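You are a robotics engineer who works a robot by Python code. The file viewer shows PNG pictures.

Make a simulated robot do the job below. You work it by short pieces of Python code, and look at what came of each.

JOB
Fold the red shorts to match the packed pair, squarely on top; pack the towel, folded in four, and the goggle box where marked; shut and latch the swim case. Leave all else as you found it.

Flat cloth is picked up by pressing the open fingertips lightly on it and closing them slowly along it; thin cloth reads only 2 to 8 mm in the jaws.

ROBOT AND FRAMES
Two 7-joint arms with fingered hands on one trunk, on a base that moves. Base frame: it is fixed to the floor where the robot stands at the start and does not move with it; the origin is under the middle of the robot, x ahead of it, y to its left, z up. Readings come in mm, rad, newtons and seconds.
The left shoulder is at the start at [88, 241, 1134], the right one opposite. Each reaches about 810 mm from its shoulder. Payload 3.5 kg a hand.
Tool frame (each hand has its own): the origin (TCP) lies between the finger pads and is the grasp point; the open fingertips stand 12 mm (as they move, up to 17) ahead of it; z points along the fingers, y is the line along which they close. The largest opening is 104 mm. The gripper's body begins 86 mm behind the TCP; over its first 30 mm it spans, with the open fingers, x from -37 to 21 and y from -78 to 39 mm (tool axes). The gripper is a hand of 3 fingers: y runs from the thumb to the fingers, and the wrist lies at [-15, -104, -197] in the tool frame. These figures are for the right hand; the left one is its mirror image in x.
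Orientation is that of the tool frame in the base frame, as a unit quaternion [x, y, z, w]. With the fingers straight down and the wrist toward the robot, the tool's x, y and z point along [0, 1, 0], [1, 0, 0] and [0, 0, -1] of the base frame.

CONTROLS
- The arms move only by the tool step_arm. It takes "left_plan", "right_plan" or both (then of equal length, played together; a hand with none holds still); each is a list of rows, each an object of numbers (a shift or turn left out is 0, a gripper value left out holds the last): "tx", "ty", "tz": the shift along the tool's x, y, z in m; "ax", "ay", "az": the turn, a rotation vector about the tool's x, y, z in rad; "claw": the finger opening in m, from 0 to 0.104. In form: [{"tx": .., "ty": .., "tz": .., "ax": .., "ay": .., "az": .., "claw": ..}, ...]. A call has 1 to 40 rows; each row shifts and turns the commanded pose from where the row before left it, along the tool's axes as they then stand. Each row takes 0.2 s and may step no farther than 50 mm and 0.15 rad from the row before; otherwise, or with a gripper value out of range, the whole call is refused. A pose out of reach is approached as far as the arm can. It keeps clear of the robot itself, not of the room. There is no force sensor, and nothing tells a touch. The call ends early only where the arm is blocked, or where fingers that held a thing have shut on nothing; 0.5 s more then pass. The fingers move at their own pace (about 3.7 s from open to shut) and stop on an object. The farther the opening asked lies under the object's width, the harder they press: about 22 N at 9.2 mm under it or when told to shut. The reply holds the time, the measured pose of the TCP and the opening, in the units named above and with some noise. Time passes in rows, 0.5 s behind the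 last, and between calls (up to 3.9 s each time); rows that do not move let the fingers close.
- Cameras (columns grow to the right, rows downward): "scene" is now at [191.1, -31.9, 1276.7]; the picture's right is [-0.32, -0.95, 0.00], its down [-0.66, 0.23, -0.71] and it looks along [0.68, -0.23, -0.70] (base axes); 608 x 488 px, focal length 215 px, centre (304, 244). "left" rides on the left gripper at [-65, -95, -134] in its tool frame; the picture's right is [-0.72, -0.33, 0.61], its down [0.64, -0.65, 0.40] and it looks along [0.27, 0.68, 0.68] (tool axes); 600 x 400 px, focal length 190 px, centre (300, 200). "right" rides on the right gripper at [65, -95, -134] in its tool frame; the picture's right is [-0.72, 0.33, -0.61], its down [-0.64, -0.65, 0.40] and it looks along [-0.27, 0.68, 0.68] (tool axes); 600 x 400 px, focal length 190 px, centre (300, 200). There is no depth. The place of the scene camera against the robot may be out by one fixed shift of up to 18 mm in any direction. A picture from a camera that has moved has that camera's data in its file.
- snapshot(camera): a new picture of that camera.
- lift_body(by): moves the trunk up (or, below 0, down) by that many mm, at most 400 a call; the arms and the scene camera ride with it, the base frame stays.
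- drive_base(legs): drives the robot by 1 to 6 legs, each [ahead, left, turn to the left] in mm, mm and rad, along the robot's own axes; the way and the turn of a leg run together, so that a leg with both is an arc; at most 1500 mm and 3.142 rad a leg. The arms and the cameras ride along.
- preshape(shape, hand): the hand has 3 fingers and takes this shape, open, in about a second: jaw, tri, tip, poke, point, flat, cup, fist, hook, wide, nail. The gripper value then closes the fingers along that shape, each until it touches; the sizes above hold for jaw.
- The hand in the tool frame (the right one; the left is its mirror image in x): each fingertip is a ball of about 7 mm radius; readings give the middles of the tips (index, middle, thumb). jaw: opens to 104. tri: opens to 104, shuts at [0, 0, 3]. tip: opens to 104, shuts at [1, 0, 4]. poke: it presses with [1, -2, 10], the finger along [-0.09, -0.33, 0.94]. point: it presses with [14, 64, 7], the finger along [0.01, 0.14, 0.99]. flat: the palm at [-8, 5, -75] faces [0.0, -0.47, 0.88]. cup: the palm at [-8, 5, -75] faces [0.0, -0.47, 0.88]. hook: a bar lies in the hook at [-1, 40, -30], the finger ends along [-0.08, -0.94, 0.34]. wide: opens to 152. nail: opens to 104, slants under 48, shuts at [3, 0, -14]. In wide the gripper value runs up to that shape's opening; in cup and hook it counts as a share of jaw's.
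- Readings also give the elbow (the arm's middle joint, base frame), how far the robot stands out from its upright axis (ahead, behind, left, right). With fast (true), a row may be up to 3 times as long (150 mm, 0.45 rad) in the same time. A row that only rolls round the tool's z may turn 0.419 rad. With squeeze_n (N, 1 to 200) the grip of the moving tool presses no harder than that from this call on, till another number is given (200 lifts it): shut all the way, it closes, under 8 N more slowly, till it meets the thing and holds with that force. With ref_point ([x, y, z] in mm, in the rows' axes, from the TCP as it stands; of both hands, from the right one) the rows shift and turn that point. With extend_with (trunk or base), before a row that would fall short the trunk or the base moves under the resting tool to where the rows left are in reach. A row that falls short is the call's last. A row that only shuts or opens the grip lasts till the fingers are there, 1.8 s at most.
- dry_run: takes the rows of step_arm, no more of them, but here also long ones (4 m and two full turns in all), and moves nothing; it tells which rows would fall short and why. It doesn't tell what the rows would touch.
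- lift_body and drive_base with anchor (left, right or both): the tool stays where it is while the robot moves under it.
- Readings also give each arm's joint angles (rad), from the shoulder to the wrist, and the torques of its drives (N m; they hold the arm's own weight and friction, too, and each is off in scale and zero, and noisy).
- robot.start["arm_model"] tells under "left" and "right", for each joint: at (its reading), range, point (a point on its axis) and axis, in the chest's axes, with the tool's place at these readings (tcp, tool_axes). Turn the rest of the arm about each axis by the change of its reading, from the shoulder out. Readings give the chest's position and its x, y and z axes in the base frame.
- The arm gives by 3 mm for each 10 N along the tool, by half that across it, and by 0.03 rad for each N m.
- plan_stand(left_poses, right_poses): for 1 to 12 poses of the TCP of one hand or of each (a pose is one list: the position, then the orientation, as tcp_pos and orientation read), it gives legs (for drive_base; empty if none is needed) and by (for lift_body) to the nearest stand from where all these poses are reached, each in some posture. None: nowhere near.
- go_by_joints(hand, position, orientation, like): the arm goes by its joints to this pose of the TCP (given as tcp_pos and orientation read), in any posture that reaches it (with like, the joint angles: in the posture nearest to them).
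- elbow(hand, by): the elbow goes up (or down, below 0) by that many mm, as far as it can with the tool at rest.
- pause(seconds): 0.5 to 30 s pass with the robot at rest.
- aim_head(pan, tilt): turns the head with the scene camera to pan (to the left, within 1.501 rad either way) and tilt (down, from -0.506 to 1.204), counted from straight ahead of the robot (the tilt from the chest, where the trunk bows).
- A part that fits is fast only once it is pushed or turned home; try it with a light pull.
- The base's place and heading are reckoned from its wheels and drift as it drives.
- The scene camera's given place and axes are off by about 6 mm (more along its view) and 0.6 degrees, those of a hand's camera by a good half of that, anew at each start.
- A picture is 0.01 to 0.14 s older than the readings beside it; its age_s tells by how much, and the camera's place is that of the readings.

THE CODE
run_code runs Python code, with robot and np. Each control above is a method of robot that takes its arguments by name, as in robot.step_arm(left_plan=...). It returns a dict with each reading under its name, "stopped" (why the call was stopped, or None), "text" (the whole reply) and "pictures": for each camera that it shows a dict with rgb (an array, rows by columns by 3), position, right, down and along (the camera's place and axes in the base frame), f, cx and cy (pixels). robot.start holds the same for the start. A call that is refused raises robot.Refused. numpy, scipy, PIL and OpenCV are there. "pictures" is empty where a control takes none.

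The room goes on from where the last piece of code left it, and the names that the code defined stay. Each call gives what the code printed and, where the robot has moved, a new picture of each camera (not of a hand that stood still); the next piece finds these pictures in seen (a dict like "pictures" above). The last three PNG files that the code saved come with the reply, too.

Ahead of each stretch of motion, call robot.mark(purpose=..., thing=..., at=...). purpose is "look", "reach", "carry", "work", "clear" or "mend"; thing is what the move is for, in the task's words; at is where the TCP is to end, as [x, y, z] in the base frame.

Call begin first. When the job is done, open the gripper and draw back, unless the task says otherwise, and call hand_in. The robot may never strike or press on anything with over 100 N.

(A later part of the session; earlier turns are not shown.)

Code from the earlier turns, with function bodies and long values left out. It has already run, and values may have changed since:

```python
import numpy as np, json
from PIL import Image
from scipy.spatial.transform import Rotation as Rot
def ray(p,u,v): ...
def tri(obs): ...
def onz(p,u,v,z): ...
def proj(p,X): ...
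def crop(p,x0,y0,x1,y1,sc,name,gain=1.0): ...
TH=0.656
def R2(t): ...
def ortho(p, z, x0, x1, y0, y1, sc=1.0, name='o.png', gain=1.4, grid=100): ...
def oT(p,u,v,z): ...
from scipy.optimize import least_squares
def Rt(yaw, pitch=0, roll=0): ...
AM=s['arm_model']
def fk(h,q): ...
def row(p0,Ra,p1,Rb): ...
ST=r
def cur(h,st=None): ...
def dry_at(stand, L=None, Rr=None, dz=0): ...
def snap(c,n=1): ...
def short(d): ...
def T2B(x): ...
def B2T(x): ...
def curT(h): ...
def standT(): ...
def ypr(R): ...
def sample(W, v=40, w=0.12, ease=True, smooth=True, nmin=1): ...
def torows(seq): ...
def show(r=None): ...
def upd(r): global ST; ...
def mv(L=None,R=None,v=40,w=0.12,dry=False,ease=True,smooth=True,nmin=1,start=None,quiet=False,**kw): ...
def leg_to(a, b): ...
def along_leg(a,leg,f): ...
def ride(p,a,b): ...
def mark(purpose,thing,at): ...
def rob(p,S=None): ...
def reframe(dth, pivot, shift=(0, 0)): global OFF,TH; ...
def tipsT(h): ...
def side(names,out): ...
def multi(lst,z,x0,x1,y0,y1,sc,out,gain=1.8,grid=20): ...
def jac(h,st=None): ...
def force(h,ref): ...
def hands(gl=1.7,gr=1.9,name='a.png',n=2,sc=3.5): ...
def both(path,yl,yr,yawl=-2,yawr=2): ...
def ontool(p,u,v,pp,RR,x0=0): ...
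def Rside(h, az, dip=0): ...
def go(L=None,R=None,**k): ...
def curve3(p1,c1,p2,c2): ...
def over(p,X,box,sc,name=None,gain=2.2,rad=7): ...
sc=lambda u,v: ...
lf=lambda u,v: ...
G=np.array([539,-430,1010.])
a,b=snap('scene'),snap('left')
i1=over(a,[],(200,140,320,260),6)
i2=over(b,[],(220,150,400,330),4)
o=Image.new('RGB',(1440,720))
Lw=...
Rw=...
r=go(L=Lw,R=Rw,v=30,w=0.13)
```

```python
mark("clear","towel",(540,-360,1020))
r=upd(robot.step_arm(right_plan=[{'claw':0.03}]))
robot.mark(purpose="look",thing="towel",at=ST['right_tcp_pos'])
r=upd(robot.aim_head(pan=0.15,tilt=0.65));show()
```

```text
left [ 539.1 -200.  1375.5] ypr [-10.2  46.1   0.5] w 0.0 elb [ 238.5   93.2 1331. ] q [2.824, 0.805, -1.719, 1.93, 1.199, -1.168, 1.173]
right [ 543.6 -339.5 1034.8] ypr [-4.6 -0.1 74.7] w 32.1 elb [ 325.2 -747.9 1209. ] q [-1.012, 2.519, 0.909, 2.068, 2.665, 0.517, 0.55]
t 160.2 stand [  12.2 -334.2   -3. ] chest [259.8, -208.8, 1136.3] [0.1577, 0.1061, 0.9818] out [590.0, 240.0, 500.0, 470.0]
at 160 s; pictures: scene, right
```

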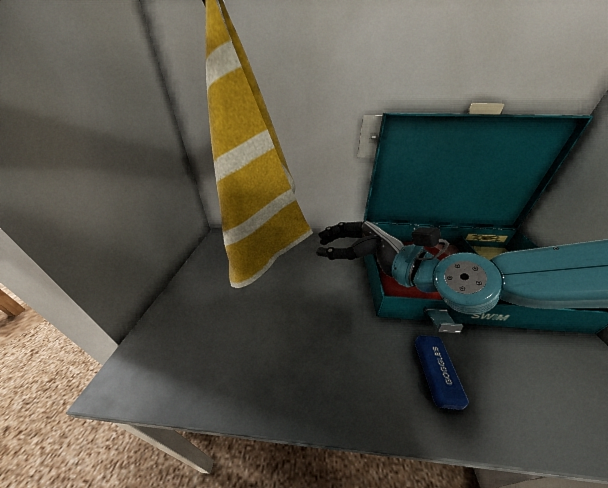

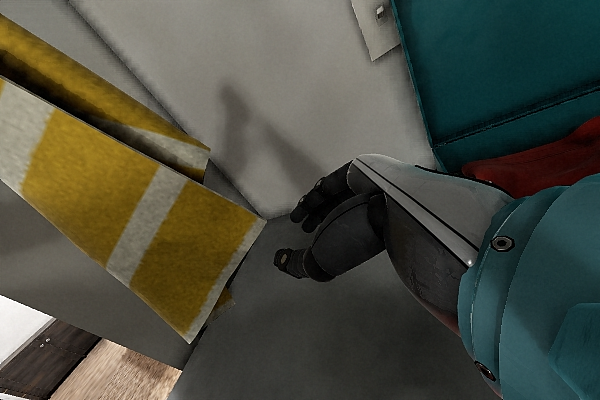

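```python
g=lambda p,gm=1.8:Image.fromarray((((p['rgb']/255.)**(1/gm))*255).astype(np.uint8))
prs=[]
for i in range(4):
    prs.append((snap('scene'),snap('right')))
    if i<3: r=upd(robot.pause(seconds=0.5))
o=Image.new('RGB',(1600,800))
for i,(a,b) in enumerate(prs):
    o.paste(g(a).crop((190,150,350,310)).resize((400,400),Image.BICUBIC),(400*i,0))
    o.paste(g(b).crop((100,130,350,380)).resize((400,400),Image.BICUBIC),(400*i,400))
o.save('a.png');print(r['t'])
i1=over(prs[-1][0],tipsT('right'),(290,200,380,280),8);i2=over(prs[-1][1],tipsT('right'),(240,180,360,300),5)
o=Image.new('RGB',(1320,640));o.paste(i1,(0,0));o.paste(i2,(720,0));o.save('b.png')
```

```text
166.4
at 167 s; pictures: scene, a.png, b.png
```

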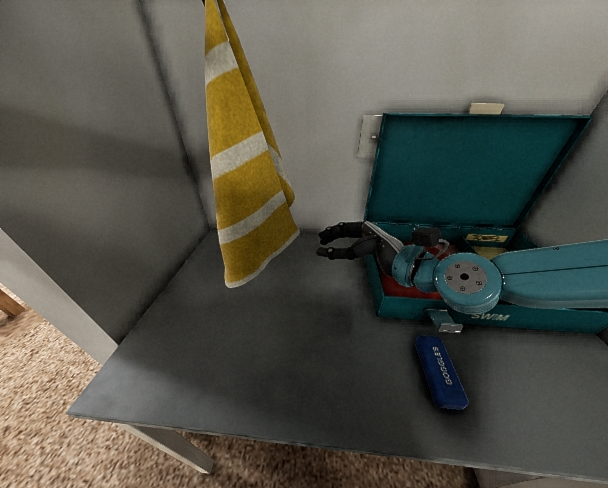

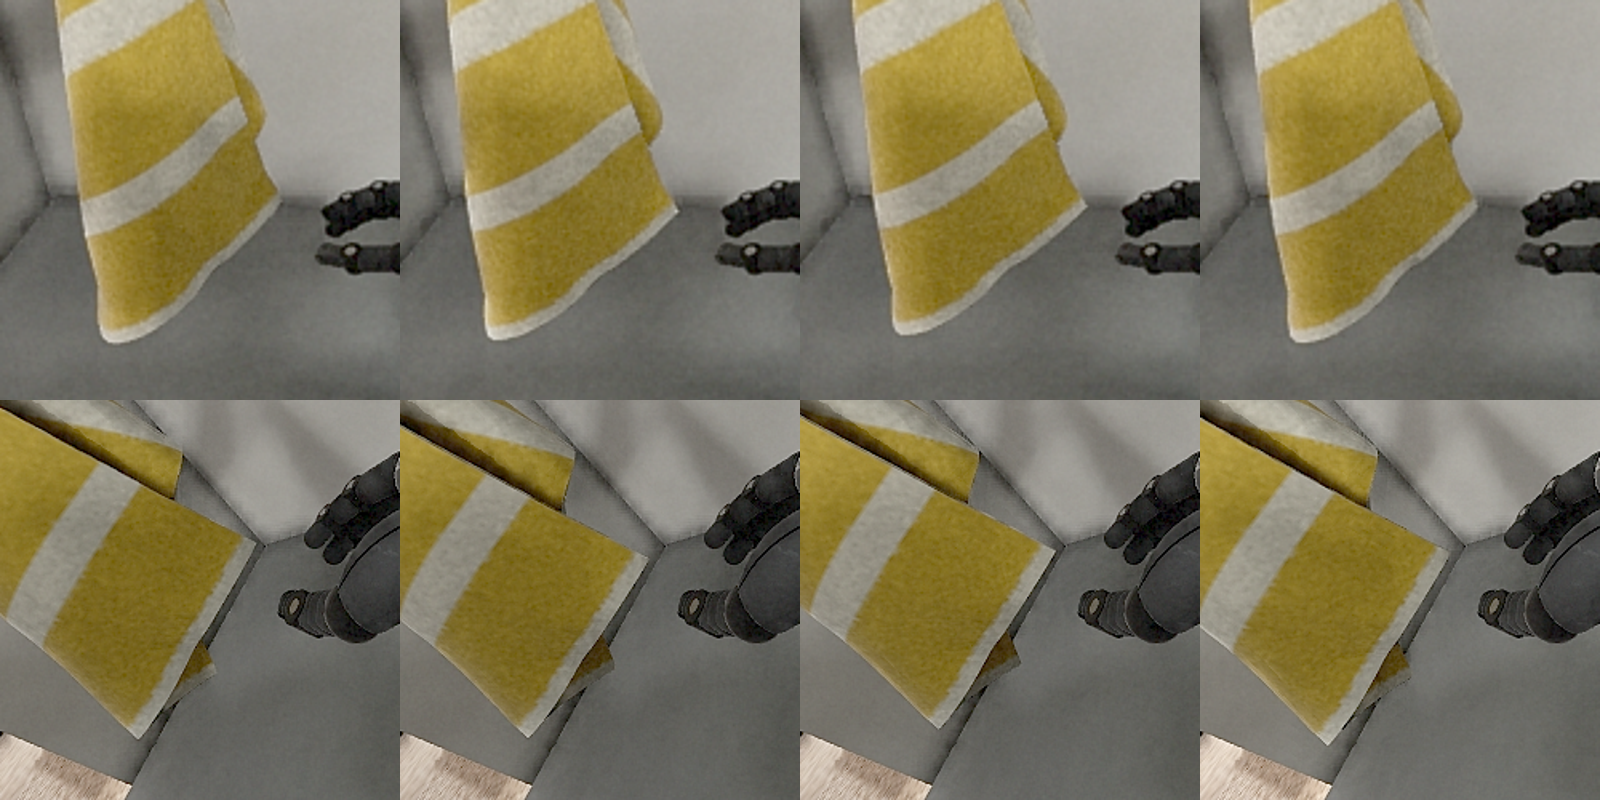

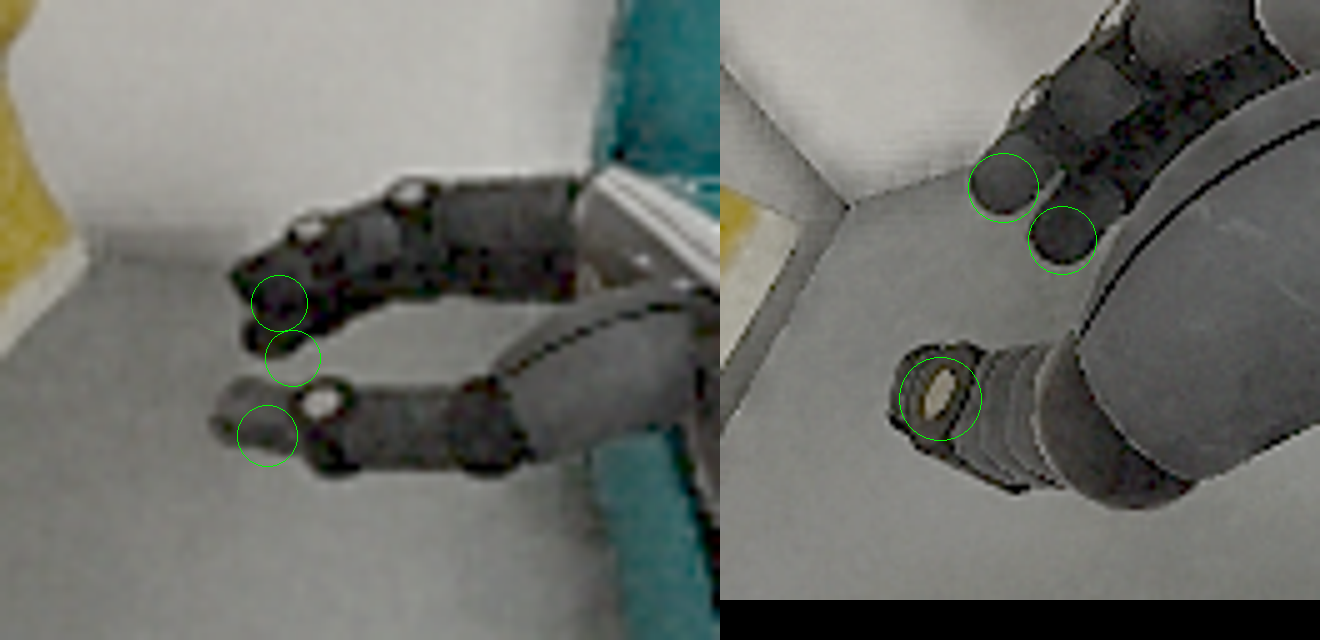

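```python
CS=np.array([2.9,3.4]);a,b=prs[2]
sc=lambda u,v:tuple(np.array((190+(u-800)/2.5,150+v/2.5))+CS);rt=lambda u,v:(100+(u-800)/1.6,130+(v-400)/1.6)
P={}
for n,p,q in[('C',(1087,206),(1056,553)),('s_lo',(1047,130),(935,489)),('s_hi',(1036,103),(897,468))]:
    x,e=tri([(a,*sc(*p)),(b,*rt(*q))]);P[n]=B2T(x);print(n,P[n],e)
curve3(b,[rt(*q) for q in[(1040,582),(1020,615),(1000,643),(975,680),(945,722)]],a,[sc(*p) for p in[(1087,206),(1050,235),(1015,258),(985,292),(950,320),(915,335),(895,330)]])
```

```text
C [ 552.3 -303.  1052.3] [0.2 0.2]
s_lo [ 541.8 -276.6 1122.6] [2.1 2.1]
s_hi [ 539.7 -270.3 1142.3] [1.5 1.5]
[ 539.9 -287.1 1043.1] [0.2 0.2]
[ 526.  -264.6 1030.9] [0. 0.]
[ 510.6 -248.4 1024.2] [0.2 0.2]
[ 488.3 -237.4 1020.3] [0.1 0.1]
[ 471.6 -169.2  987. ] [0. 0.]
at 167 s; pictures: none, as the robot has not moved
```

```python
RC=Rside('right',122,14);zc=RC[:,2];GC=np.array([541.6,-285.6,1060.6])-2*zc
Rw=[(GC-48*zc+[0,0,-3],RC,50),(GC,RC,50)]
full=[(*curT('right'),None)]+Rw+[(np.array([535,-420,1090.]),Rt(15,25,40),None),(np.array([500,-425,1100.]),Rt(5,42,8),None),(np.array([600,-425,940.]),Rt(5,42,8),None),(np.array([480,-425,835.]),Rt(5,42,8),None)]
print(short(robot.dry_run(right_plan=torows(full))))
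fullL=[(*curT('left'),None),(np.array([535,-130,1230.]),Rt(-6,44,8),None),(np.array([500,-100,1100.]),Rt(-5,42,8),None),(np.array([600,-100,940.]),Rt(-5,42,8),None),(np.array([480,-100,835.]),Rt(-5,42,8),None)]
print(short(robot.dry_run(left_plan=torows(fullL))))
mark("reach","towel",GC)
r=go(R=Rw,v=25)
if r:
    a,b=snap('scene'),snap('right');i1=over(a,tipsT('right'),(240,170,360,290),6);i2=over(b,tipsT('right'),(200,150,380,330),4)
    o=Image.new('RGB',(1440,720));o.paste(i1,(0,0));o.paste(i2,(720,0));o.save('a.png')
```

```text
right hand would fall short: row 1, 2, 3, 5, 6 (row 1: joint 1, 2 at its end (1 is at the shoulder); short by 13.0 mm and 0.175 rad; another posture of the arm reaches the last pose; with extend_with the robot looks for a place from which the rows are in reach)
left hand would fall short: row 2, 3, 4 (row 2: joint 4 at its end (1 is at the shoulder); short by 90.0 mm and 0.035 rad; another posture of the arm reaches the last pose; with extend_with the robot looks for a place from which the rows are in reach)
NOT RUN: right hand would fall short: row 3, 6, 7, 8 (row 3: joint 1 at its end (1 is at the shoulder); short by 3.0 mm and 0.035 rad; another posture of the arm reaches the last pose; with extend_with the robot looks for a place from which the rows are in reach)
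at 167 s; pictures: scene
```

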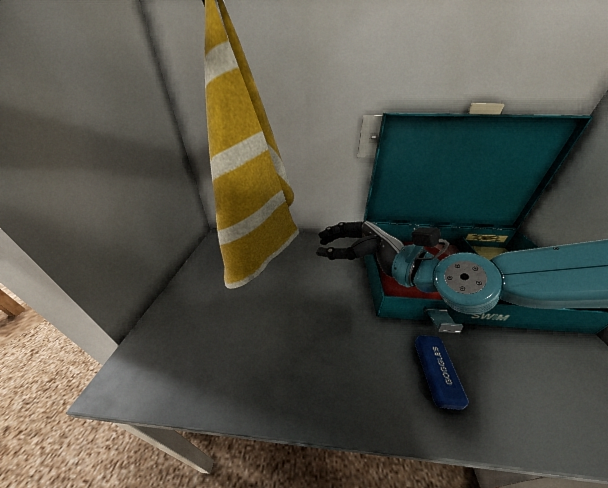

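```python
def chestT(st=None):
    st=st or ST
    return B2T(st['chest position']),R2(-TH)@np.array(st['chest axes']).T
def fkT(h,q,ch=None):
    c,Cm=ch or chestT();p,R,J=fk(h,q);return Cm@p+c,Cm@R,J@Cm.T+c
def ik(h,p,R,q0,elbz=None,ch=None):
    rg=np.array(AM[h]['range'])
    def f(q):
        pp,RR,J=fkT(h,q,ch);e=[*(pp-p),*(200*Rot.from_matrix(R.T@RR).as_rotvec())]
        e+= [0.05*(J[3][2]-elbz)] if elbz else list(0.3*(q-q0))
        return e
    s_=least_squares(f,np.clip(q0,rg[:,0]+.01,rg[:,1]-.01),bounds=(rg[:,0],rg[:,1]));return s_.x,np.linalg.norm(s_.fun[:6])
np.set_printoptions(precision=2)
qn=np.array(ST['right_joint angles'])
for back in(60,140):
    pre=GC-back*zc
    q,e=ik('right',pre,RC,np.array([1.3,.4,-1.2,1.6,.5,0,2.]),elbz=1050);print(pre,q,e)
    for f in np.linspace(0,1,7):
        p,R,J=fkT('right',qn+(q-qn)*f);print('  ',p.round(),'elb',J[3].round(),'wr',J[5].round())
np.set_printoptions(precision=1)
```

```text
[ 573.48 -336.62 1075.6 ] [ 1.81  0.5  -1.75  1.26 -0.05  0.76  3.  ] 0.5013315913587298
   [ 544. -339. 1035.] elb [ 325. -748. 1209.] wr [ 424. -525. 1072.]
   [ 626. -583. 1151.] elb [ 216. -824. 1252.] wr [ 441. -708. 1134.]
   [ 586. -771. 1203.] elb [ 120. -870. 1205.] wr [ 389. -849. 1130.]
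   [ 561. -819. 1156.] elb [ 103. -879. 1109.] wr [ 376. -890. 1050.]
   [ 595. -705. 1107.] elb [ 173. -853. 1038.] wr [ 447. -823.  989.]
   [ 607. -497. 1103.] elb [ 282. -794. 1049.] wr [ 540. -691. 1014.]
   [ 574. -337. 1075.] elb [ 358. -713. 1142.] wr [ 588. -558. 1108.]
[ 614.61 -402.45 1094.95] [ 1.83  0.47 -1.75  0.93 -0.03  1.07  3.  ] 0.47272144153738355
   [ 544. -339. 1035.] elb [ 325. -748. 1209.] wr [ 424. -525. 1072.]
   [ 640. -609. 1172.] elb [ 215. -825. 1251.] wr [ 449. -721. 1139.]
   [ 584. -823. 1235.] elb [ 119. -871. 1202.] wr [ 391. -880. 1136.]
   [ 547. -886. 1176.] elb [ 104. -879. 1104.] wr [ 372. -934. 1045.]
   [ 593. -776. 1111.] elb [ 178. -850. 1034.] wr [ 449. -875.  971.]
   [ 629. -565. 1103.] elb [ 288. -788. 1049.] wr [ 562. -752. 1000.]
   [ 615. -402. 1095.] elb [ 362. -704. 1147.] wr [ 630. -623. 1127.]
at 167 s; pictures: none, as the robot has not moved
```

```python
np.set_printoptions(precision=2)
for az,dip in[(122,14),(110,14),(100,20),(110,30),(122,30)]:
    for ez in(950,1050,1150):
        q,e=ik('right',GC,Rside('right',az,dip),np.array([1.3,.4,-1.2,1.6,.5,0.3,2.]),elbz=ez);print(az,dip,ez,q,round(e,1),fkT('right',q)[2][3].round())
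np.set_printoptions(precision=1)
```

```text
122 14 950 [ 1.79  0.47 -1.74  1.42 -0.07  0.57  3.  ] 1.1 [ 362. -704. 1134.]
122 14 1050 [ 1.79  0.47 -1.75  1.42 -0.06  0.57  3.  ] 0.5 [ 362. -704. 1135.]
122 14 1150 [ 1.85  0.46 -1.84  1.42  0.09  0.57  2.9 ] 0.0 [ 363. -701. 1150.]
110 14 950 [ 1.82  0.56 -1.78  1.67 -0.02  0.21  3.  ] 1.2 [ 349. -729. 1142.]
110 14 1050 [ 1.83  0.56 -1.79  1.67 -0.01  0.21  3.  ] 0.6 [ 349. -729. 1144.]
110 14 1150 [ 1.85  0.56 -1.82  1.67  0.1   0.21  2.91] 0.0 [ 350. -728. 1150.]
100 20 950 [ 1.02  0.28 -0.64  1.85  1.07 -0.99  1.2 ] 0.0 [ 316. -656.  950.]
100 20 1050 [ 1.41  0.56 -1.19  1.85  1.18 -0.54  1.5 ] 0.0 [ 336. -729. 1050.]
100 20 1150 [ 1.85  0.6  -1.74  1.85  0.94 -0.19  2.05] 0.0 [ 343. -738. 1150.]
110 30 950 [ 2.18  0.45 -2.11  1.69  0.09  0.18  3.  ] 1.6 [ 344. -702. 1234.]
110 30 1050 [ 2.19  0.45 -2.11  1.69  0.1   0.18  3.  ] 1.0 [ 344. -701. 1235.]
110 30 1150 [ 2.19  0.45 -2.11  1.69  0.1   0.18  3.  ] 0.5 [ 344. -700. 1236.]
122 30 950 [ 2.07  0.41 -2.    1.46 -0.05  0.51  3.  ] 1.4 [ 358. -689. 1207.]
122 30 1050 [ 2.07  0.41 -2.    1.47 -0.04  0.51  3.  ] 0.9 [ 358. -689. 1209.]
122 30 1150 [ 2.08  0.41 -2.01  1.47 -0.04  0.51  3.  ] 0.3 [ 358. -689. 1210.]
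at 167 s; pictures: none, as the robot has not moved
```

```python
np.set_printoptions(precision=2)
for az,dip in[(122,14),(110,14),(110,24)]:
    for ez in(950,1000,1050):
        q,e=ik('right',GC,Rside('right',az,dip),np.array([1.1,.3,-.7,1.6,1.6,-1.,.7]),elbz=ez);print(az,dip,ez,q,round(e,1),fkT('right',q)[2][3].round())
np.set_printoptions(precision=1)
RC=Rside('right',114,18);zc=RC[:,2];GC=np.array([541.6,-285.6,1060.6])-2*zc
pre=GC-65*zc
q,e=ik('right',pre,RC,np.array([1.1,.3,-.7,1.6,1.6,-1.,.7]),elbz=1000);print(pre,q,e)
for f in np.linspace(0,1,7):
    p,R,J=fkT('right',qn+(q-qn)*f);print('  ',p.round(),'elb',J[3].round(),'wr',J[5].round())
```

```text
122 14 950 [ 1.02 -0.01 -0.31  1.42  1.43 -1.35  0.58] 0.0 [ 329. -580.  950.]
122 14 1000 [ 1.23  0.31 -0.82  1.42  1.9  -0.95  0.54] 0.0 [ 345. -664. 1000.]
122 14 1050 [ 1.43  0.43 -1.17  1.42  2.26 -0.74  0.39] 0.0 [ 354. -695. 1050.]
110 14 950 [ 1.02  0.25 -0.6   1.67  1.41 -0.96  0.88] 0.0 [ 318. -649.  950.]
110 14 1000 [ 1.21  0.44 -0.92  1.67  1.64 -0.68  0.9 ] 0.0 [ 331. -699. 1000.]
110 14 1050 [ 1.42  0.54 -1.22  1.67  1.89 -0.46  0.82] 0.0 [ 340. -723. 1050.]
110 24 950 [ 1.03  0.12 -0.47  1.69  1.2  -1.23  0.88] 0.0 [ 326. -615.  950.]
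110 24 1000 [ 1.22  0.37 -0.82  1.69  1.42 -0.91  0.97] 0.0 [ 339. -681. 1000.]
110 24 1050 [ 1.41  0.49 -1.11  1.69  1.6  -0.67  0.99] 0.0 [ 346. -712. 1050.]
[ 567.5 -343.8 1081.3] [ 1.2  0.4 -0.7  1.5  1.7 -1.   0.7] 7.563089403069025e-13
   [ 544. -339. 1035.] elb [ 325. -748. 1209.] wr [ 424. -525. 1072.]
   [ 607. -534. 1100.] elb [ 225. -826. 1238.] wr [ 441. -679. 1140.]
   [ 594. -697. 1126.] elb [ 132. -871. 1193.] wr [ 401. -806. 1158.]
   [ 572. -763. 1086.] elb [  96. -879. 1098.] wr [ 376. -867. 1110.]
   [ 588. -701. 1035.] elb [ 138. -848. 1004.] wr [ 414. -841. 1049.]
   [ 608. -536. 1037.] elb [ 235. -781.  964.] wr [ 498. -731. 1048.]
   [ 568. -344. 1081.] elb [ 336. -688. 1000.] wr [ 550. -562. 1128.]
at 167 s; pictures: none, as the robot has not moved
```

```python
mark("mend","towel",pre)
try:
    r=upd(robot.go_by_joints(hand='right',position=[float(x) for x in T2B(pre)],orientation=[float(x) for x in Rot.from_matrix(R2(TH)@RC).as_quat()],like=[float(x) for x in q]));show()
except robot.Refused as ex: print('refused',ex)
```

```text
refused it found no way there; nothing moved
at 167 s; pictures: scene
```

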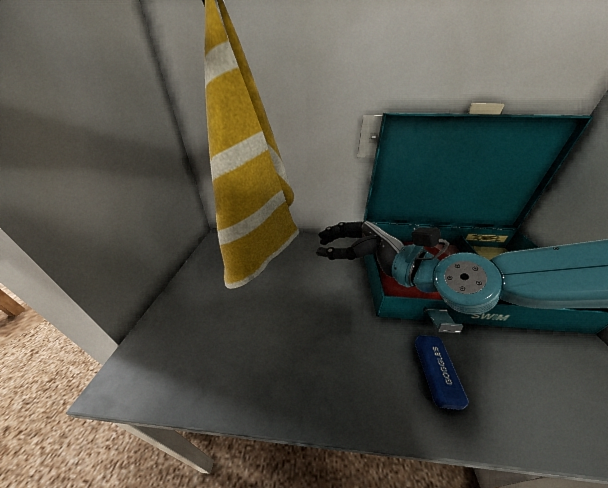

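```python
p0=curT('right')[0];best=[]
for q1 in(0.2,0.5,0.8):
  for q2 in(1.2,1.0,0.8):
    for q3 in(-0.6,-0.3,0,0.3):
      for q5 in(1.2,1.7,2.2):
        for q6 in(-0.9,-0.5):
          qm=np.array([q1,q2,q3,2.3,q5,q6,0.9])
          path=np.array([fkT('right',qn+(qm-qn)*f)[0] for f in np.linspace(0,1,7)]);p1=path[-1]
          d=p1-p0;t=np.clip((path-p0)@d/(d@d),0,1);dev=np.linalg.norm(path-p0-t[:,None]*d,axis=1).max()
          Ln=np.linalg.norm(np.diff(path,axis=0),axis=1).sum()+np.linalg.norm(p1-pre)
          ang=Rot.from_matrix(RC.T@fkT('right',qm)[1]).magnitude()
          if dev<160 and path[:,2].min()>990: best.append((Ln+150*ang,dev,qm,p1,ang))
best.sort(key=lambda z:z[0])
for b_ in best[:6]: print(round(b_[0]),round(b_[1]),b_[2],b_[3],round(b_[4],2))
```

```text
619 71 [ 0.2  1.2  0.   2.3  1.7 -0.5  0.9] [ 452.3 -533.1 1043.9] 0.47
623 103 [ 0.5  1.2 -0.3  2.3  1.7 -0.5  0.9] [ 447.2 -495.7 1049.7] 0.37
623 86 [ 0.5  1.   0.   2.3  1.7 -0.9  0.9] [ 433.4 -508.7 1085.3] 0.34
629 67 [ 0.5  1.2  0.   2.3  1.7 -0.9  0.9] [ 436.1 -540.3 1071.6] 0.47
641 135 [ 0.8  1.  -0.3  2.3  1.7 -0.9  0.9] [ 421.9 -462.4 1093.1] 0.29
641 90 [ 0.8  1.2 -0.3  2.3  1.7 -0.9  0.9] [ 432.  -509.4 1075. ] 0.44
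at 167 s; pictures: none, as the robot has not moved
```

```python
qm=np.array([0.7,1.05,-0.3,2.3,1.7,-0.7,0.9]);pm,Rm,J=fkT('right',qm);print(pm,J[3])
mark("mend","towel",pm)
try:
    r=upd(robot.go_by_joints(hand='right',position=[float(x) for x in T2B(pm)],orientation=[float(x) for x in Rot.from_matrix(R2(TH)@Rm).as_quat()],like=[float(x) for x in qm]));show()
    full=[(*curT('right'),None),(pre,RC,None),(GC,RC,None),(np.array([560,-400,1090.]),Rt(15,25,40),None),(np.array([575,-420,1100.]),Rt(5,42,8),None),(np.array([685,-420,940.]),Rt(5,42,8),None),(np.array([560,-420,835.]),Rt(5,42,8),None)]
    print(short(robot.dry_run(right_plan=torows(full))))
    fullL=[(*curT('left'),None),(np.array([570,-130,1230.]),Rt(-6,44,8),None),(np.array([575,-90,1100.]),Rt(-5,42,8),None),(np.array([685,-90,940.]),Rt(-5,42,8),None),(np.array([560,-90,835.]),Rt(-5,42,8),None)]
    print(short(robot.dry_run(left_plan=torows(fullL))))
except robot.Refused as ex: print('refused',ex)
```

```text
[ 436.3 -467.5 1095. ] [ 173.7 -840.2 1008.4]
left [ 539.2 -200.5 1375.8] ypr [-10.3  46.1   0.4] w 0.0 elb [ 238.5   93.2 1331. ] q [2.824, 0.803, -1.717, 1.927, 1.199, -1.168, 1.173]
right [ 436.6 -467.3 1095.2] ypr [11.1 10.9 67.9] w 32.1 elb [ 165.8 -858.3 1214. ] q [-0.464, 1.939, 0.538, 2.299, 0.703, 0.211, 2.128]
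t 169.8 stand [  12.2 -334.2   -3. ] chest [259.8, -208.8, 1136.0] [0.1579, 0.1062, 0.9817] out [540.0, 240.0, 500.0, 590.0]
right hand would fall short: row 2, 5, 6 (row 2: joint 1, 2 at its end (1 is at the shoulder); short by 49.0 mm and 0.0 rad; another posture of the arm reaches the last pose; with extend_with the robot looks for a place from which the rows are in reach)
every row is in reach
at 170 s; pictures: scene, right
```

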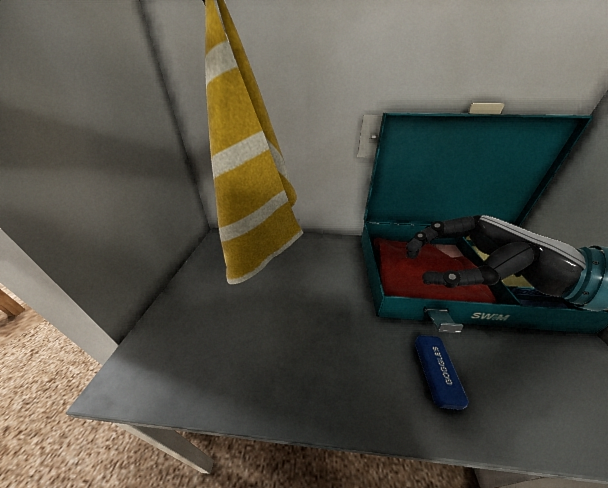

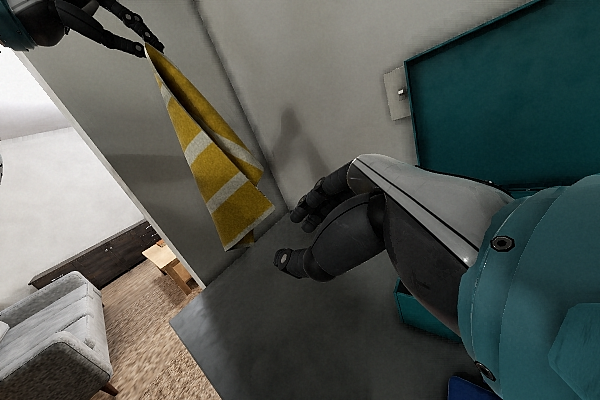

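```python
r=upd(robot.elbow(hand='right',by=-230));show()
full=[(*curT('right'),None),(pre,RC,None),(GC,RC,None),(np.array([560,-400,1090.]),Rt(15,25,40),None),(np.array([575,-420,1100.]),Rt(5,42,8),None),(np.array([685,-420,940.]),Rt(5,42,8),None),(np.array([560,-420,835.]),Rt(5,42,8),None)]
print(short(robot.dry_run(right_plan=torows(full))))
```

```text
['right hand out of reach, approached as far as the arm can: row 1']
left [ 539.  -200.7 1375.9] ypr [-10.2  46.2   0.5] w 0.0 elb [ 238.5   93.2 1332. ] q [2.824, 0.803, -1.719, 1.929, 1.197, -1.168, 1.175]
right [ 436.3 -467.1 1095.2] ypr [11.1 10.9 67.9] w 32.1 elb [ 163.6 -867.8 1178. ] q [-0.742, 1.838, 0.871, 2.299, -0.058, 0.162, 2.847]
t 171.9 stand [  12.2 -334.2   -3. ] chest [259.6, -209.0, 1136.5] [0.1574, 0.1058, 0.9818] out [540.0, 240.0, 500.0, 600.0]
right hand would fall short: row 2, 5, 6 (row 2: joint 1, 2 at its end (1 is at the shoulder); short by 49.0 mm and 0.0 rad; another posture of the arm reaches the last pose; with extend_with the robot looks for a place from which the rows are in reach)
at 172 s; pictures: scene
```

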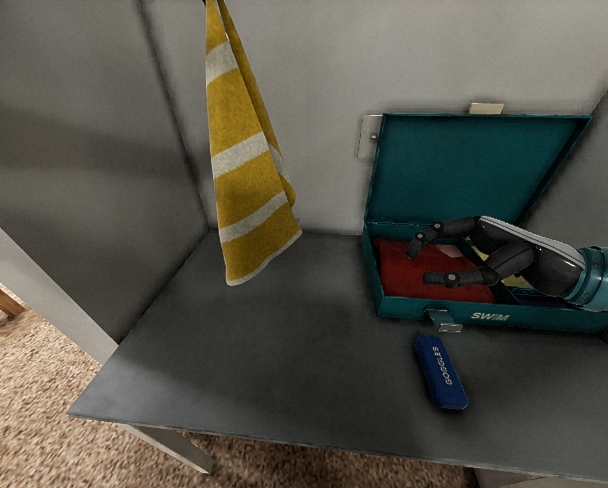

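```python
tail=[(pre,RC),(GC,RC),(np.array([560,-400,1090.]),Rt(15,25,40)),(np.array([575,-420,1100.]),Rt(5,42,8)),(np.array([685,-420,940.]),Rt(5,42,8)),(np.array([560,-420,835.]),Rt(5,42,8))]
for via in[((400,-470,1010),Rt(11,11,60)),((400,-520,1000),Rt(11,11,55)),((420,-560,1000),Rt(10,15,45)),((420,-600,980),Rt(10,15,35)),((440,-660,980),Rt(10,15,25)),((380,-460,1080),Rt(0,10,75)),((380,-500,1100),Rt(0,10,80))]:
    full=[(*curT('right'),None),(np.array(via[0],float),via[1],None)]+[(*t,None) for t in tail]
    print(via[0],short(robot.dry_run(right_plan=torows(full)))[:140])
```

```text
(400, -470, 1010) right hand would fall short: row 3, 6, 7 (row 3: joint 1, 2 at its end (1 is at the shoulder); short by 51.0 mm and 0.0 rad; another posture
(400, -520, 1000) right hand would fall short: row 3, 6, 7 (row 3: joint 1, 2 at its end (1 is at the shoulder); short by 49.0 mm and 0.0 rad; another posture
(420, -560, 1000) right hand would fall short: row 3, 6, 7 (row 3: joint 1, 2 at its end (1 is at the shoulder); short by 49.0 mm and 0.0 rad; another posture
(420, -600, 980) right hand would fall short: row 3, 6, 7 (row 3: joint 1, 2 at its end (1 is at the shoulder); short by 49.0 mm and 0.0 rad; another posture
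(440, -660, 980) right hand would fall short: row 3, 6, 7 (row 3: joint 1, 2 at its end (1 is at the shoulder); short by 51.0 mm and 0.0 rad; another posture
(380, -460, 1080) right hand would fall short: row 1, 3, 6, 7 (row 1: joint 4 at its end (1 is at the shoulder); short by 23.0 mm and 0.087 rad; another postu
(380, -500, 1100) right hand would fall short: row 1, 3, 6, 7 (row 1: joint 4, 7 at its end (1 is at the shoulder); short by 12.0 mm and 0.052 rad; another po
at 172 s; pictures: scene
```

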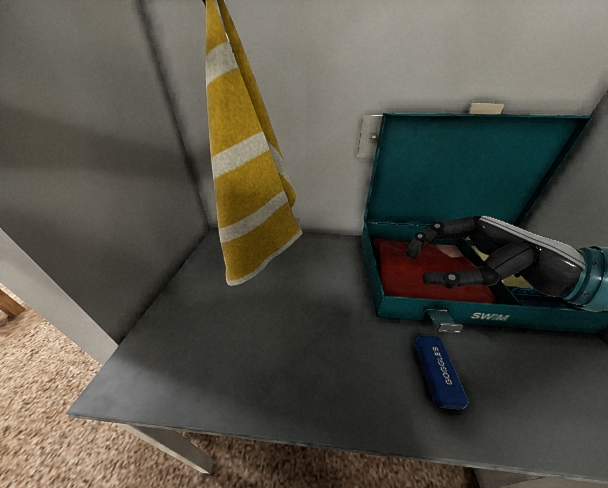

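```python
def jpath(qa,qb,n=11):
    path=np.array([fkT('right',qa+(qb-qa)*f)[0] for f in np.linspace(0,1,n)]);d=path[-1]-path[0]
    t=np.clip((path-path[0])@d/(d@d+1e-9),0,1);dev=np.linalg.norm(path-path[0]-t[:,None]*d,axis=1).max()
    return dev,min(path[0,2],path[-1,2])-path[:,2].min(),path
print('last time',jpath(qn,qm)[:2])
qc=np.array(ST['right_joint angles']);res=[]
np.set_printoptions(precision=2)
for tp,tR in[(pre,RC),(GC-120*zc,RC),(np.array([520,-400,1050.]),Rside('right',95,25)),(np.array([520,-420,1000.]),Rt(20,15,45)),(np.array([540,-450,980.]),Rt(15,20,30)),(np.array([500,-450,1020.]),Rt(15,15,55))]:
    for ez in(950,1000,1060):
        q_,e=ik('right',tp,tR,np.array([1.1,.4,-.7,1.8,1.2,-1.,1.]),elbz=ez)
        dev,sink,path=jpath(qc,q_);print(tp,ez,q_,round(e,1),'dev',round(dev),'sink',round(sink),'Ymin',path[:,1].min().round())
np.set_printoptions(precision=1)
```

```text
last time (np.float64(129.256739863621), np.float64(0.0))
[ 567.52 -343.81 1081.3 ] 950 [ 1.03 -0.07 -0.06  1.5   1.19 -1.55  0.62] 0.0 dev 436 sink 137 Ymin -879.0
[ 567.52 -343.81 1081.3 ] 1000 [ 1.2   0.38 -0.65  1.5   1.71 -1.04  0.68] 0.0 dev 347 sink 83 Ymin -772.0
[ 567.52 -343.81 1081.3 ] 1060 [ 1.44  0.56 -1.08  1.5   2.09 -0.75  0.56] 0.0 dev 302 sink 61 Ymin -726.0
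[ 588.79 -391.6  1098.3 ] 950 [ 1.13  0.01  0.01  1.37  1.26 -1.6   0.56] 0.1 dev 467 sink 133 Ymin -914.0
[ 588.79 -391.6  1098.3 ] 1000 [ 1.2   0.32 -0.42  1.37  1.66 -1.27  0.6 ] 0.0 dev 403 sink 103 Ymin -836.0
[ 588.79 -391.6  1098.3 ] 1060 [ 1.42  0.57 -0.95  1.37  2.12 -0.94  0.48] 0.0 dev 345 sink 84 Ymin -766.0
[ 520. -400. 1050.] 950 [ 0.89  0.57 -0.46  2.07  1.19 -1.06  1.18] 0.0 dev 252 sink 18 Ymin -691.0
[ 520. -400. 1050.] 1000 [ 1.06  0.77 -0.73  2.07  1.26 -0.82  1.29] 0.0 dev 218 sink 1 Ymin -655.0
[ 520. -400. 1050.] 1060 [ 1.33  0.91 -1.1   2.07  1.3  -0.58  1.4 ] 0.0 dev 186 sink 0 Ymin -623.0
[ 520. -420. 1000.] 950 [ 0.86  0.62 -0.49  2.    1.28 -1.04  0.59] 0.0 dev 263 sink 11 Ymin -700.0
[ 520. -420. 1000.] 1000 [ 1.04  0.8  -0.77  2.    1.38 -0.8   0.66] 0.0 dev 228 sink 0 Ymin -664.0
[ 520. -420. 1000.] 1060 [ 1.33  0.94 -1.16  2.    1.48 -0.56  0.72] 0.0 dev 195 sink 0 Ymin -631.0
[ 540. -450.  980.] 950 [ 0.84  0.66 -0.51  2.11  0.94 -1.08  0.67] 0.0 dev 239 sink 1 Ymin -688.0
[ 540. -450.  980.] 1000 [ 1.02  0.83 -0.78  2.11  0.96 -0.88  0.84] 0.0 dev 207 sink 0 Ymin -656.0
[ 540. -450.  980.] 1060 [ 1.32  0.96 -1.16  2.11  0.93 -0.68  1.04] 0.0 dev 177 sink 0 Ymin -626.0
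[ 500. -450. 1020.] 950 [ 0.74  0.74 -0.37  2.08  1.45 -0.93  0.63] 0.0 dev 232 sink 10 Ymin -678.0
[ 500. -450. 1020.] 1000 [ 0.9   0.93 -0.64  2.08  1.55 -0.69  0.65] 0.0 dev 199 sink 1 Ymin -644.0
[ 500. -450. 1020.] 1060 [ 1.22  1.08 -1.07  2.08  1.7  -0.45  0.62] 0.0 dev 169 sink 0 Ymin -616.0
at 172 s; pictures: none, as the robot has not moved
```

```python
def jdev(qa,qb,n=9):
    fs=np.linspace(0,1,n);path=np.array([fkT('right',qa+(qb-qa)*f)[0] for f in fs])
    return np.linalg.norm(path-(path[0]+fs[:,None]*(path[-1]-path[0])),axis=1).max(),path
best=[]
for q1 in(0.3,0.6):
  for q2 in(1.25,1.05):
    for q3 in(-0.3,0,0.3):
      for q4 in(2.2,2.4):
       for q5 in(0.5,0.9,1.3):
        for q6 in(-0.6,-1.0):
         for q7 in(1.0,1.5):
          qm=np.array([q1,q2,q3,q4,q5,q6,q7]);dev,path=jdev(qc,qm,5)
          if dev<125 and path[:,2].min()>960:
            ang=Rot.from_matrix(RC.T@fkT('right',qm)[1]).magnitude()
            best.append((np.linalg.norm(np.diff(path,axis=0),axis=1).sum()+np.linalg.norm(path[-1]-pre)+150*ang,dev,qm,path[-1],ang))
best.sort(key=lambda z:z[0])
np.set_printoptions(precision=2)
for b_ in best[:8]: print(round(b_[0]),round(b_[1]),b_[2],b_[3],round(b_[4],2))
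np.set_printoptions(precision=1)
```

```text
499 106 [ 0.6   1.25 -0.3   2.4   1.3  -0.6   1.5 ] [ 456.48 -502.29 1071.34] 0.53
514 116 [ 0.6   1.05 -0.3   2.4   0.9  -0.6   1.5 ] [ 487.66 -491.84 1089.68] 0.68
525 90 [ 0.6   1.25 -0.3   2.4   0.9  -0.6   1.5 ] [ 492.37 -533.43 1073.74] 0.78
525 94 [ 0.3   1.25  0.    2.4   1.3  -0.6   1.5 ] [ 461.02 -534.66 1067.71] 0.62
527 105 [ 0.6   1.25 -0.3   2.4   1.3  -0.6   1.  ] [ 453.62 -507.16 1053.19] 0.65
537 113 [ 0.3   1.05  0.    2.4   1.3  -0.6   1.5 ] [ 460.47 -514.98 1082.24] 0.62
544 113 [ 0.3   1.05  0.    2.4   1.3  -0.6   1.  ] [ 457.2  -515.5  1063.52] 0.62
548 93 [ 0.3   1.25  0.    2.4   1.3  -0.6   1.  ] [ 457.5  -538.78 1049.49] 0.69
at 172 s; pictures: none, as the robot has not moved
```

```python
qm=np.array([0.45,1.2,-0.15,2.36,1.2,-0.7,1.4]);pm,Rm,J=fkT('right',qm);print(pm,J[3],jdev(qc,qm)[0])
mark("mend","towel",pm)
try:
    r=upd(robot.go_by_joints(hand='right',position=[float(x) for x in T2B(pm)],orientation=[float(x) for x in Rot.from_matrix(R2(TH)@Rm).as_quat()],like=[float(x) for x in qm]));show()
    full=[(*curT('right'),None)]+[(*t,None) for t in tail]
    print(short(robot.dry_run(right_plan=torows(full))))
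except robot.Refused as ex: print('refused',ex)
```

```text
[ 477.8 -537.9 1044.3] [ 128.1 -860.  1030.5] 110.83113909120553
left [ 539.2 -200.7 1375.8] ypr [-10.2  46.1   0.5] w 0.0 elb [ 238.5   93.2 1331. ] q [2.826, 0.803, -1.719, 1.929, 1.199, -1.168, 1.173]
right [ 477.4 -537.3 1044.4] ypr [-11.1   3.8  61.5] w 32.1 elb [ 125.  -872.6 1074. ] q [0.59, 1.354, -0.363, 2.363, 1.159, -0.545, 1.517]
t 175.0 stand [  12.2 -334.2   -3. ] chest [259.8, -208.9, 1136.2] [0.1578, 0.106, 0.9818] out [540.0, 240.0, 500.0, 600.0]
every row is in reach
at 175 s; pictures: scene, right
```

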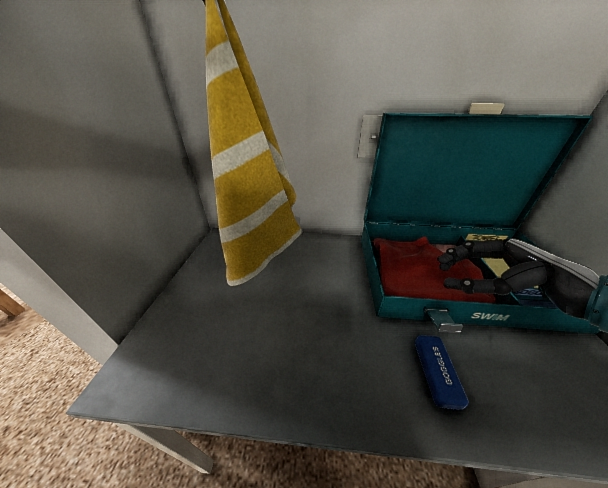

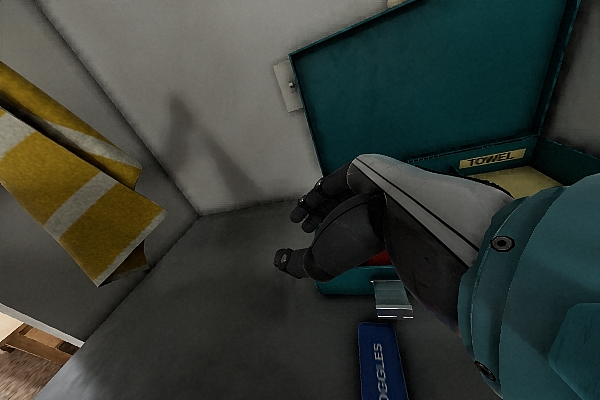

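```python
mark("reach","towel",GC)
r=go(R=[((540,-420,1070),Rside('right',100,20),50),(GC-55*zc,RC,50),(GC,RC,50)],v=32)
if r:
    a,b=snap('scene'),snap('right');i1=over(a,tipsT('right'),(240,170,360,290),6);i2=over(b,tipsT('right'),(200,150,380,330),4)
    o=Image.new('RGB',(1440,720));o.paste(i1,(0,0));o.paste(i2,(720,0));o.save('a.png')
```

```text
["right joints allow a turn about the tool's z of: [1.92, -1.571]"]
left [ 539.4 -200.6 1375.6] ypr [-10.2  46.1   0.5] w 0.0 elb [ 238.5   93.2 1331. ] q [2.826, 0.803, -1.719, 1.929, 1.199, -1.168, 1.173]
right [ 542.8 -287.2 1060.4] ypr [24.3  0.  71.9] w 49.1 elb [ 336.1 -673.5  989. ] q [1.178, 0.34, -0.778, 1.597, 1.6, -0.897, 0.799]
t 178.1 stand [  12.2 -334.2   -3. ] chest [259.9, -208.8, 1136.1] [0.1579, 0.1061, 0.9817] out [610.0, 240.0, 500.0, 400.0]
at 178 s; pictures: scene, right, a.png
```

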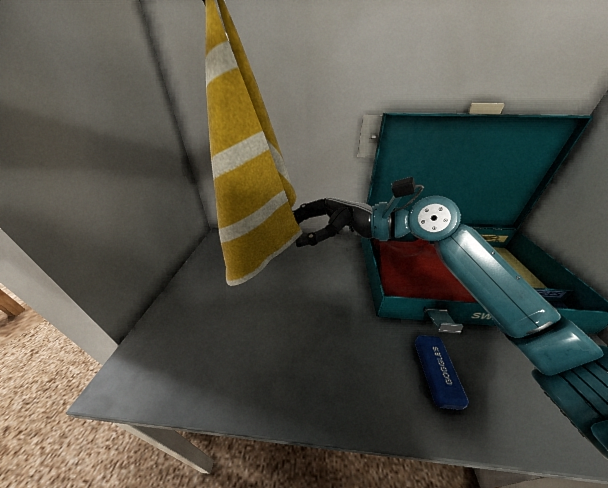

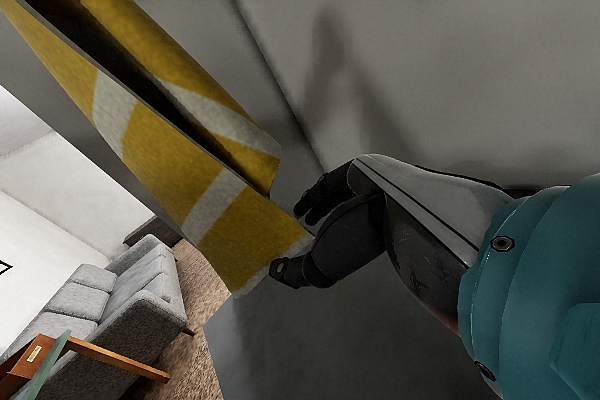

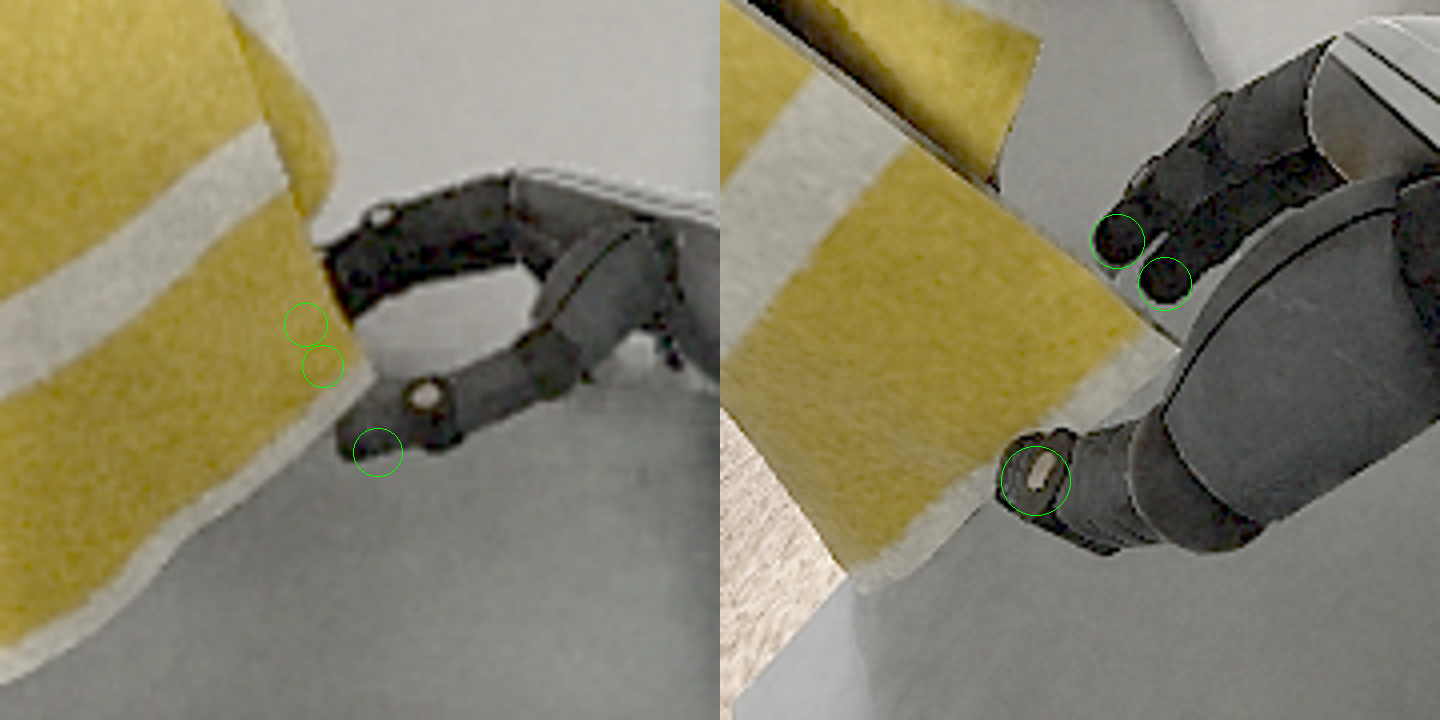

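```python
pR,RR_=curT('right')
x,e=tri([(a,*(np.array((240+377/6,170+375/6))+CS)),(b,200+(1180-720)/4,150+347/4)]);ct=RR_.T@(B2T(x)-pR);print(B2T(x),e,'tool',ct)
dx=float(np.clip(ct[0]+19,-6,6));dy=float(np.clip(ct[1],-6,6));dz=float(np.clip(ct[2]+14,-6,6));print(dx,dy,dz)
mark("work","towel",GC)
r=upd(robot.step_arm(right_plan=[{'tx':dx/1000,'ty':dy/1000,'tz':dz/1000,'claw':0.0}]+[{}]*9,squeeze_n=9));show();print(r['right_fingertips'])
a,b=snap('scene'),snap('right');i1=over(a,[],(240,170,360,290),6);i2=over(b,[],(200,150,380,330),4)
o=Image.new('RGB',(1440,720));o.paste(i1,(0,0));o.paste(i2,(720,0));o.save('a.png')
```

```text
[ 553.4 -298.8 1051.6] [1. 1.] tool [-13.    4.9 -11.5]
6.0 4.925818815755377 2.5469138419694897
["right joints allow a turn about the tool's z of: [1.92, -1.571]"]
left [ 539.4 -200.6 1375.7] ypr [-10.2  46.1   0.5] w 0.0 elb [ 238.5   93.2 1331. ] q [2.826, 0.803, -1.719, 1.929, 1.199, -1.168, 1.173]
right [ 545.2 -282.1 1065.5] ypr [24.1  0.  72. ] w 0.0 elb [ 340.7 -670.7  995. ] q [1.206, 0.335, -0.801, 1.581, 1.611, -0.881, 0.808]
t 180.5 stand [  12.2 -334.2   -3. ] chest [259.9, -208.8, 1135.9] [0.158, 0.1063, 0.9817] out [610.0, 240.0, 500.0, 390.0]
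[[6.0, 3.0, 3.8], [-11.1, 3.2, 4.7], [0.0, -12.5, 4.1]]
at 181 s; pictures: scene, right, a.png
```

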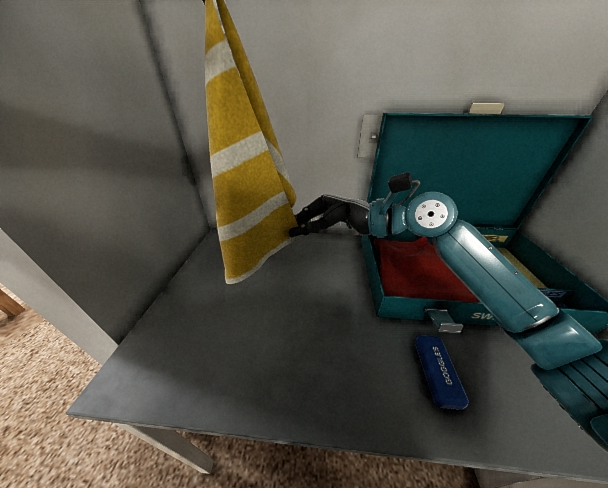

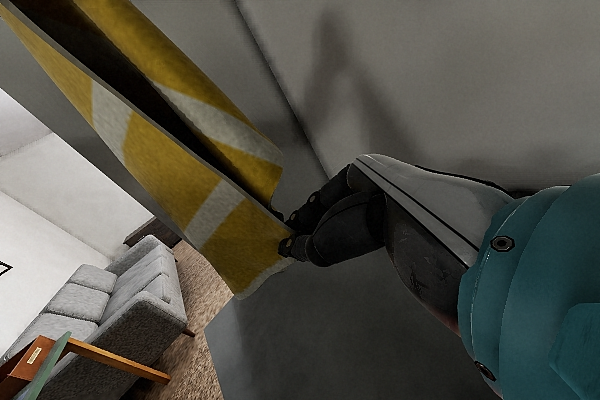

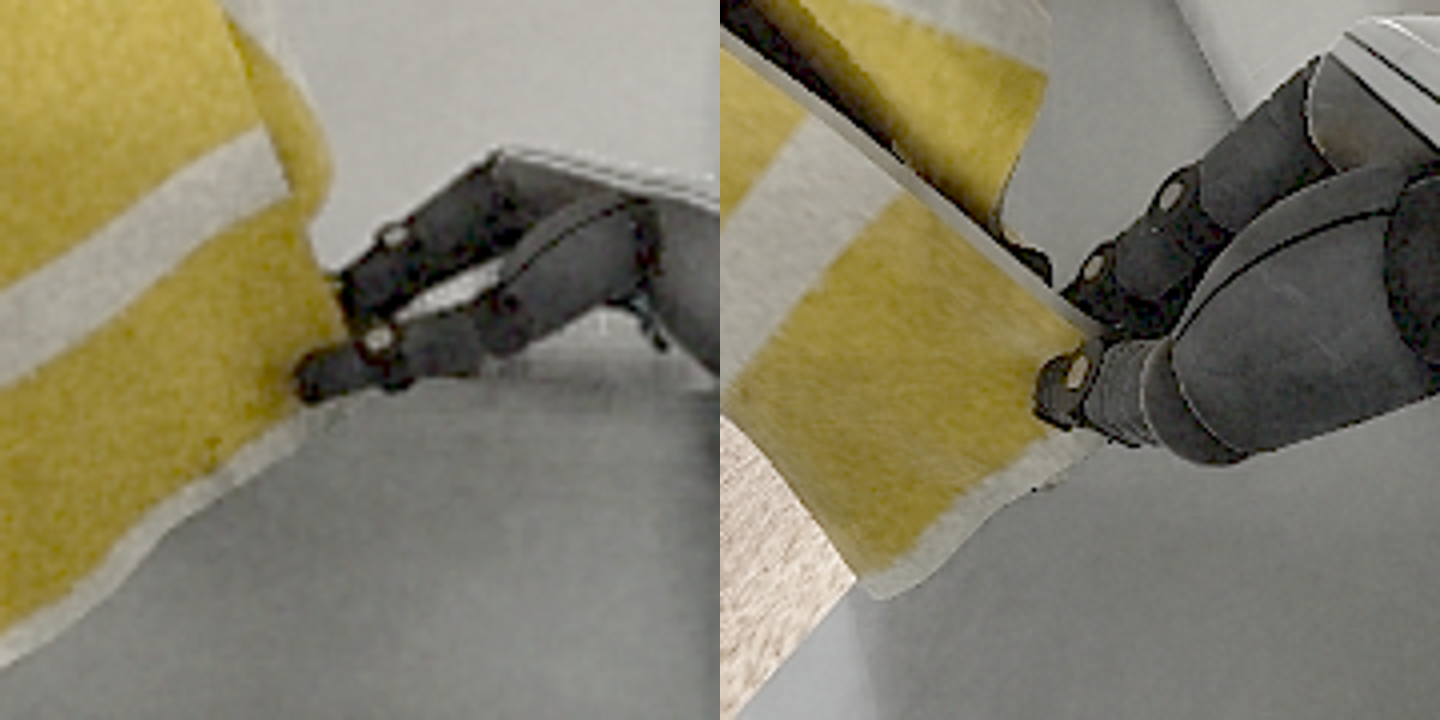

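```python
Lw=[];Rw=[]
for f in(0.33,0.66,1.0):
    ph=np.radians(15+75*f);c=np.array([542,-241,1220.])*(1-f)+np.array([590,-258,1100.])*f
    dv=158*np.array([0,np.sin(ph),np.cos(ph)])
    Lw.append((c+dv,Rt(-10*(1-f),46-8*f,17*f)));Rw.append((c-dv,Rt(24*(1-f),38*f,72-68*f)))
mark("carry","towel",Lw[-1][0])
r=go(L=Lw,R=Rw,v=26,w=0.11)
Sx=snap('scene');crop(Sx,80,60,480,380,3,'a.png',1.7)
```

```text
["left joints allow a turn about the tool's z of: [4.363, -1.396]", "right joints allow a turn about the tool's z of: [0.524, -4.189]"]
left [ 590.4 -100.8 1099.3] ypr [ 0.4 38.1 16.5] w 0.0 elb [ 303.1  120.9 1220. ] q [2.264, 0.942, -1.922, 2.316, 0.492, -1.566, 1.487]
right [ 589.9 -415.5 1099.7] ypr [-0.1 38.   4.1] w 0.0 elb [ 358.5 -700.3 1081. ] q [1.532, 0.45, -1.122, 2.122, 0.262, -1.623, 1.227]
t 184.7 stand [  12.2 -334.2   -3. ] chest [259.9, -209.0, 1136.9] [0.1575, 0.1056, 0.9819] out [600.0, 240.0, 540.0, 420.0]
at 185 s; pictures: scene, right, left, a.png
```

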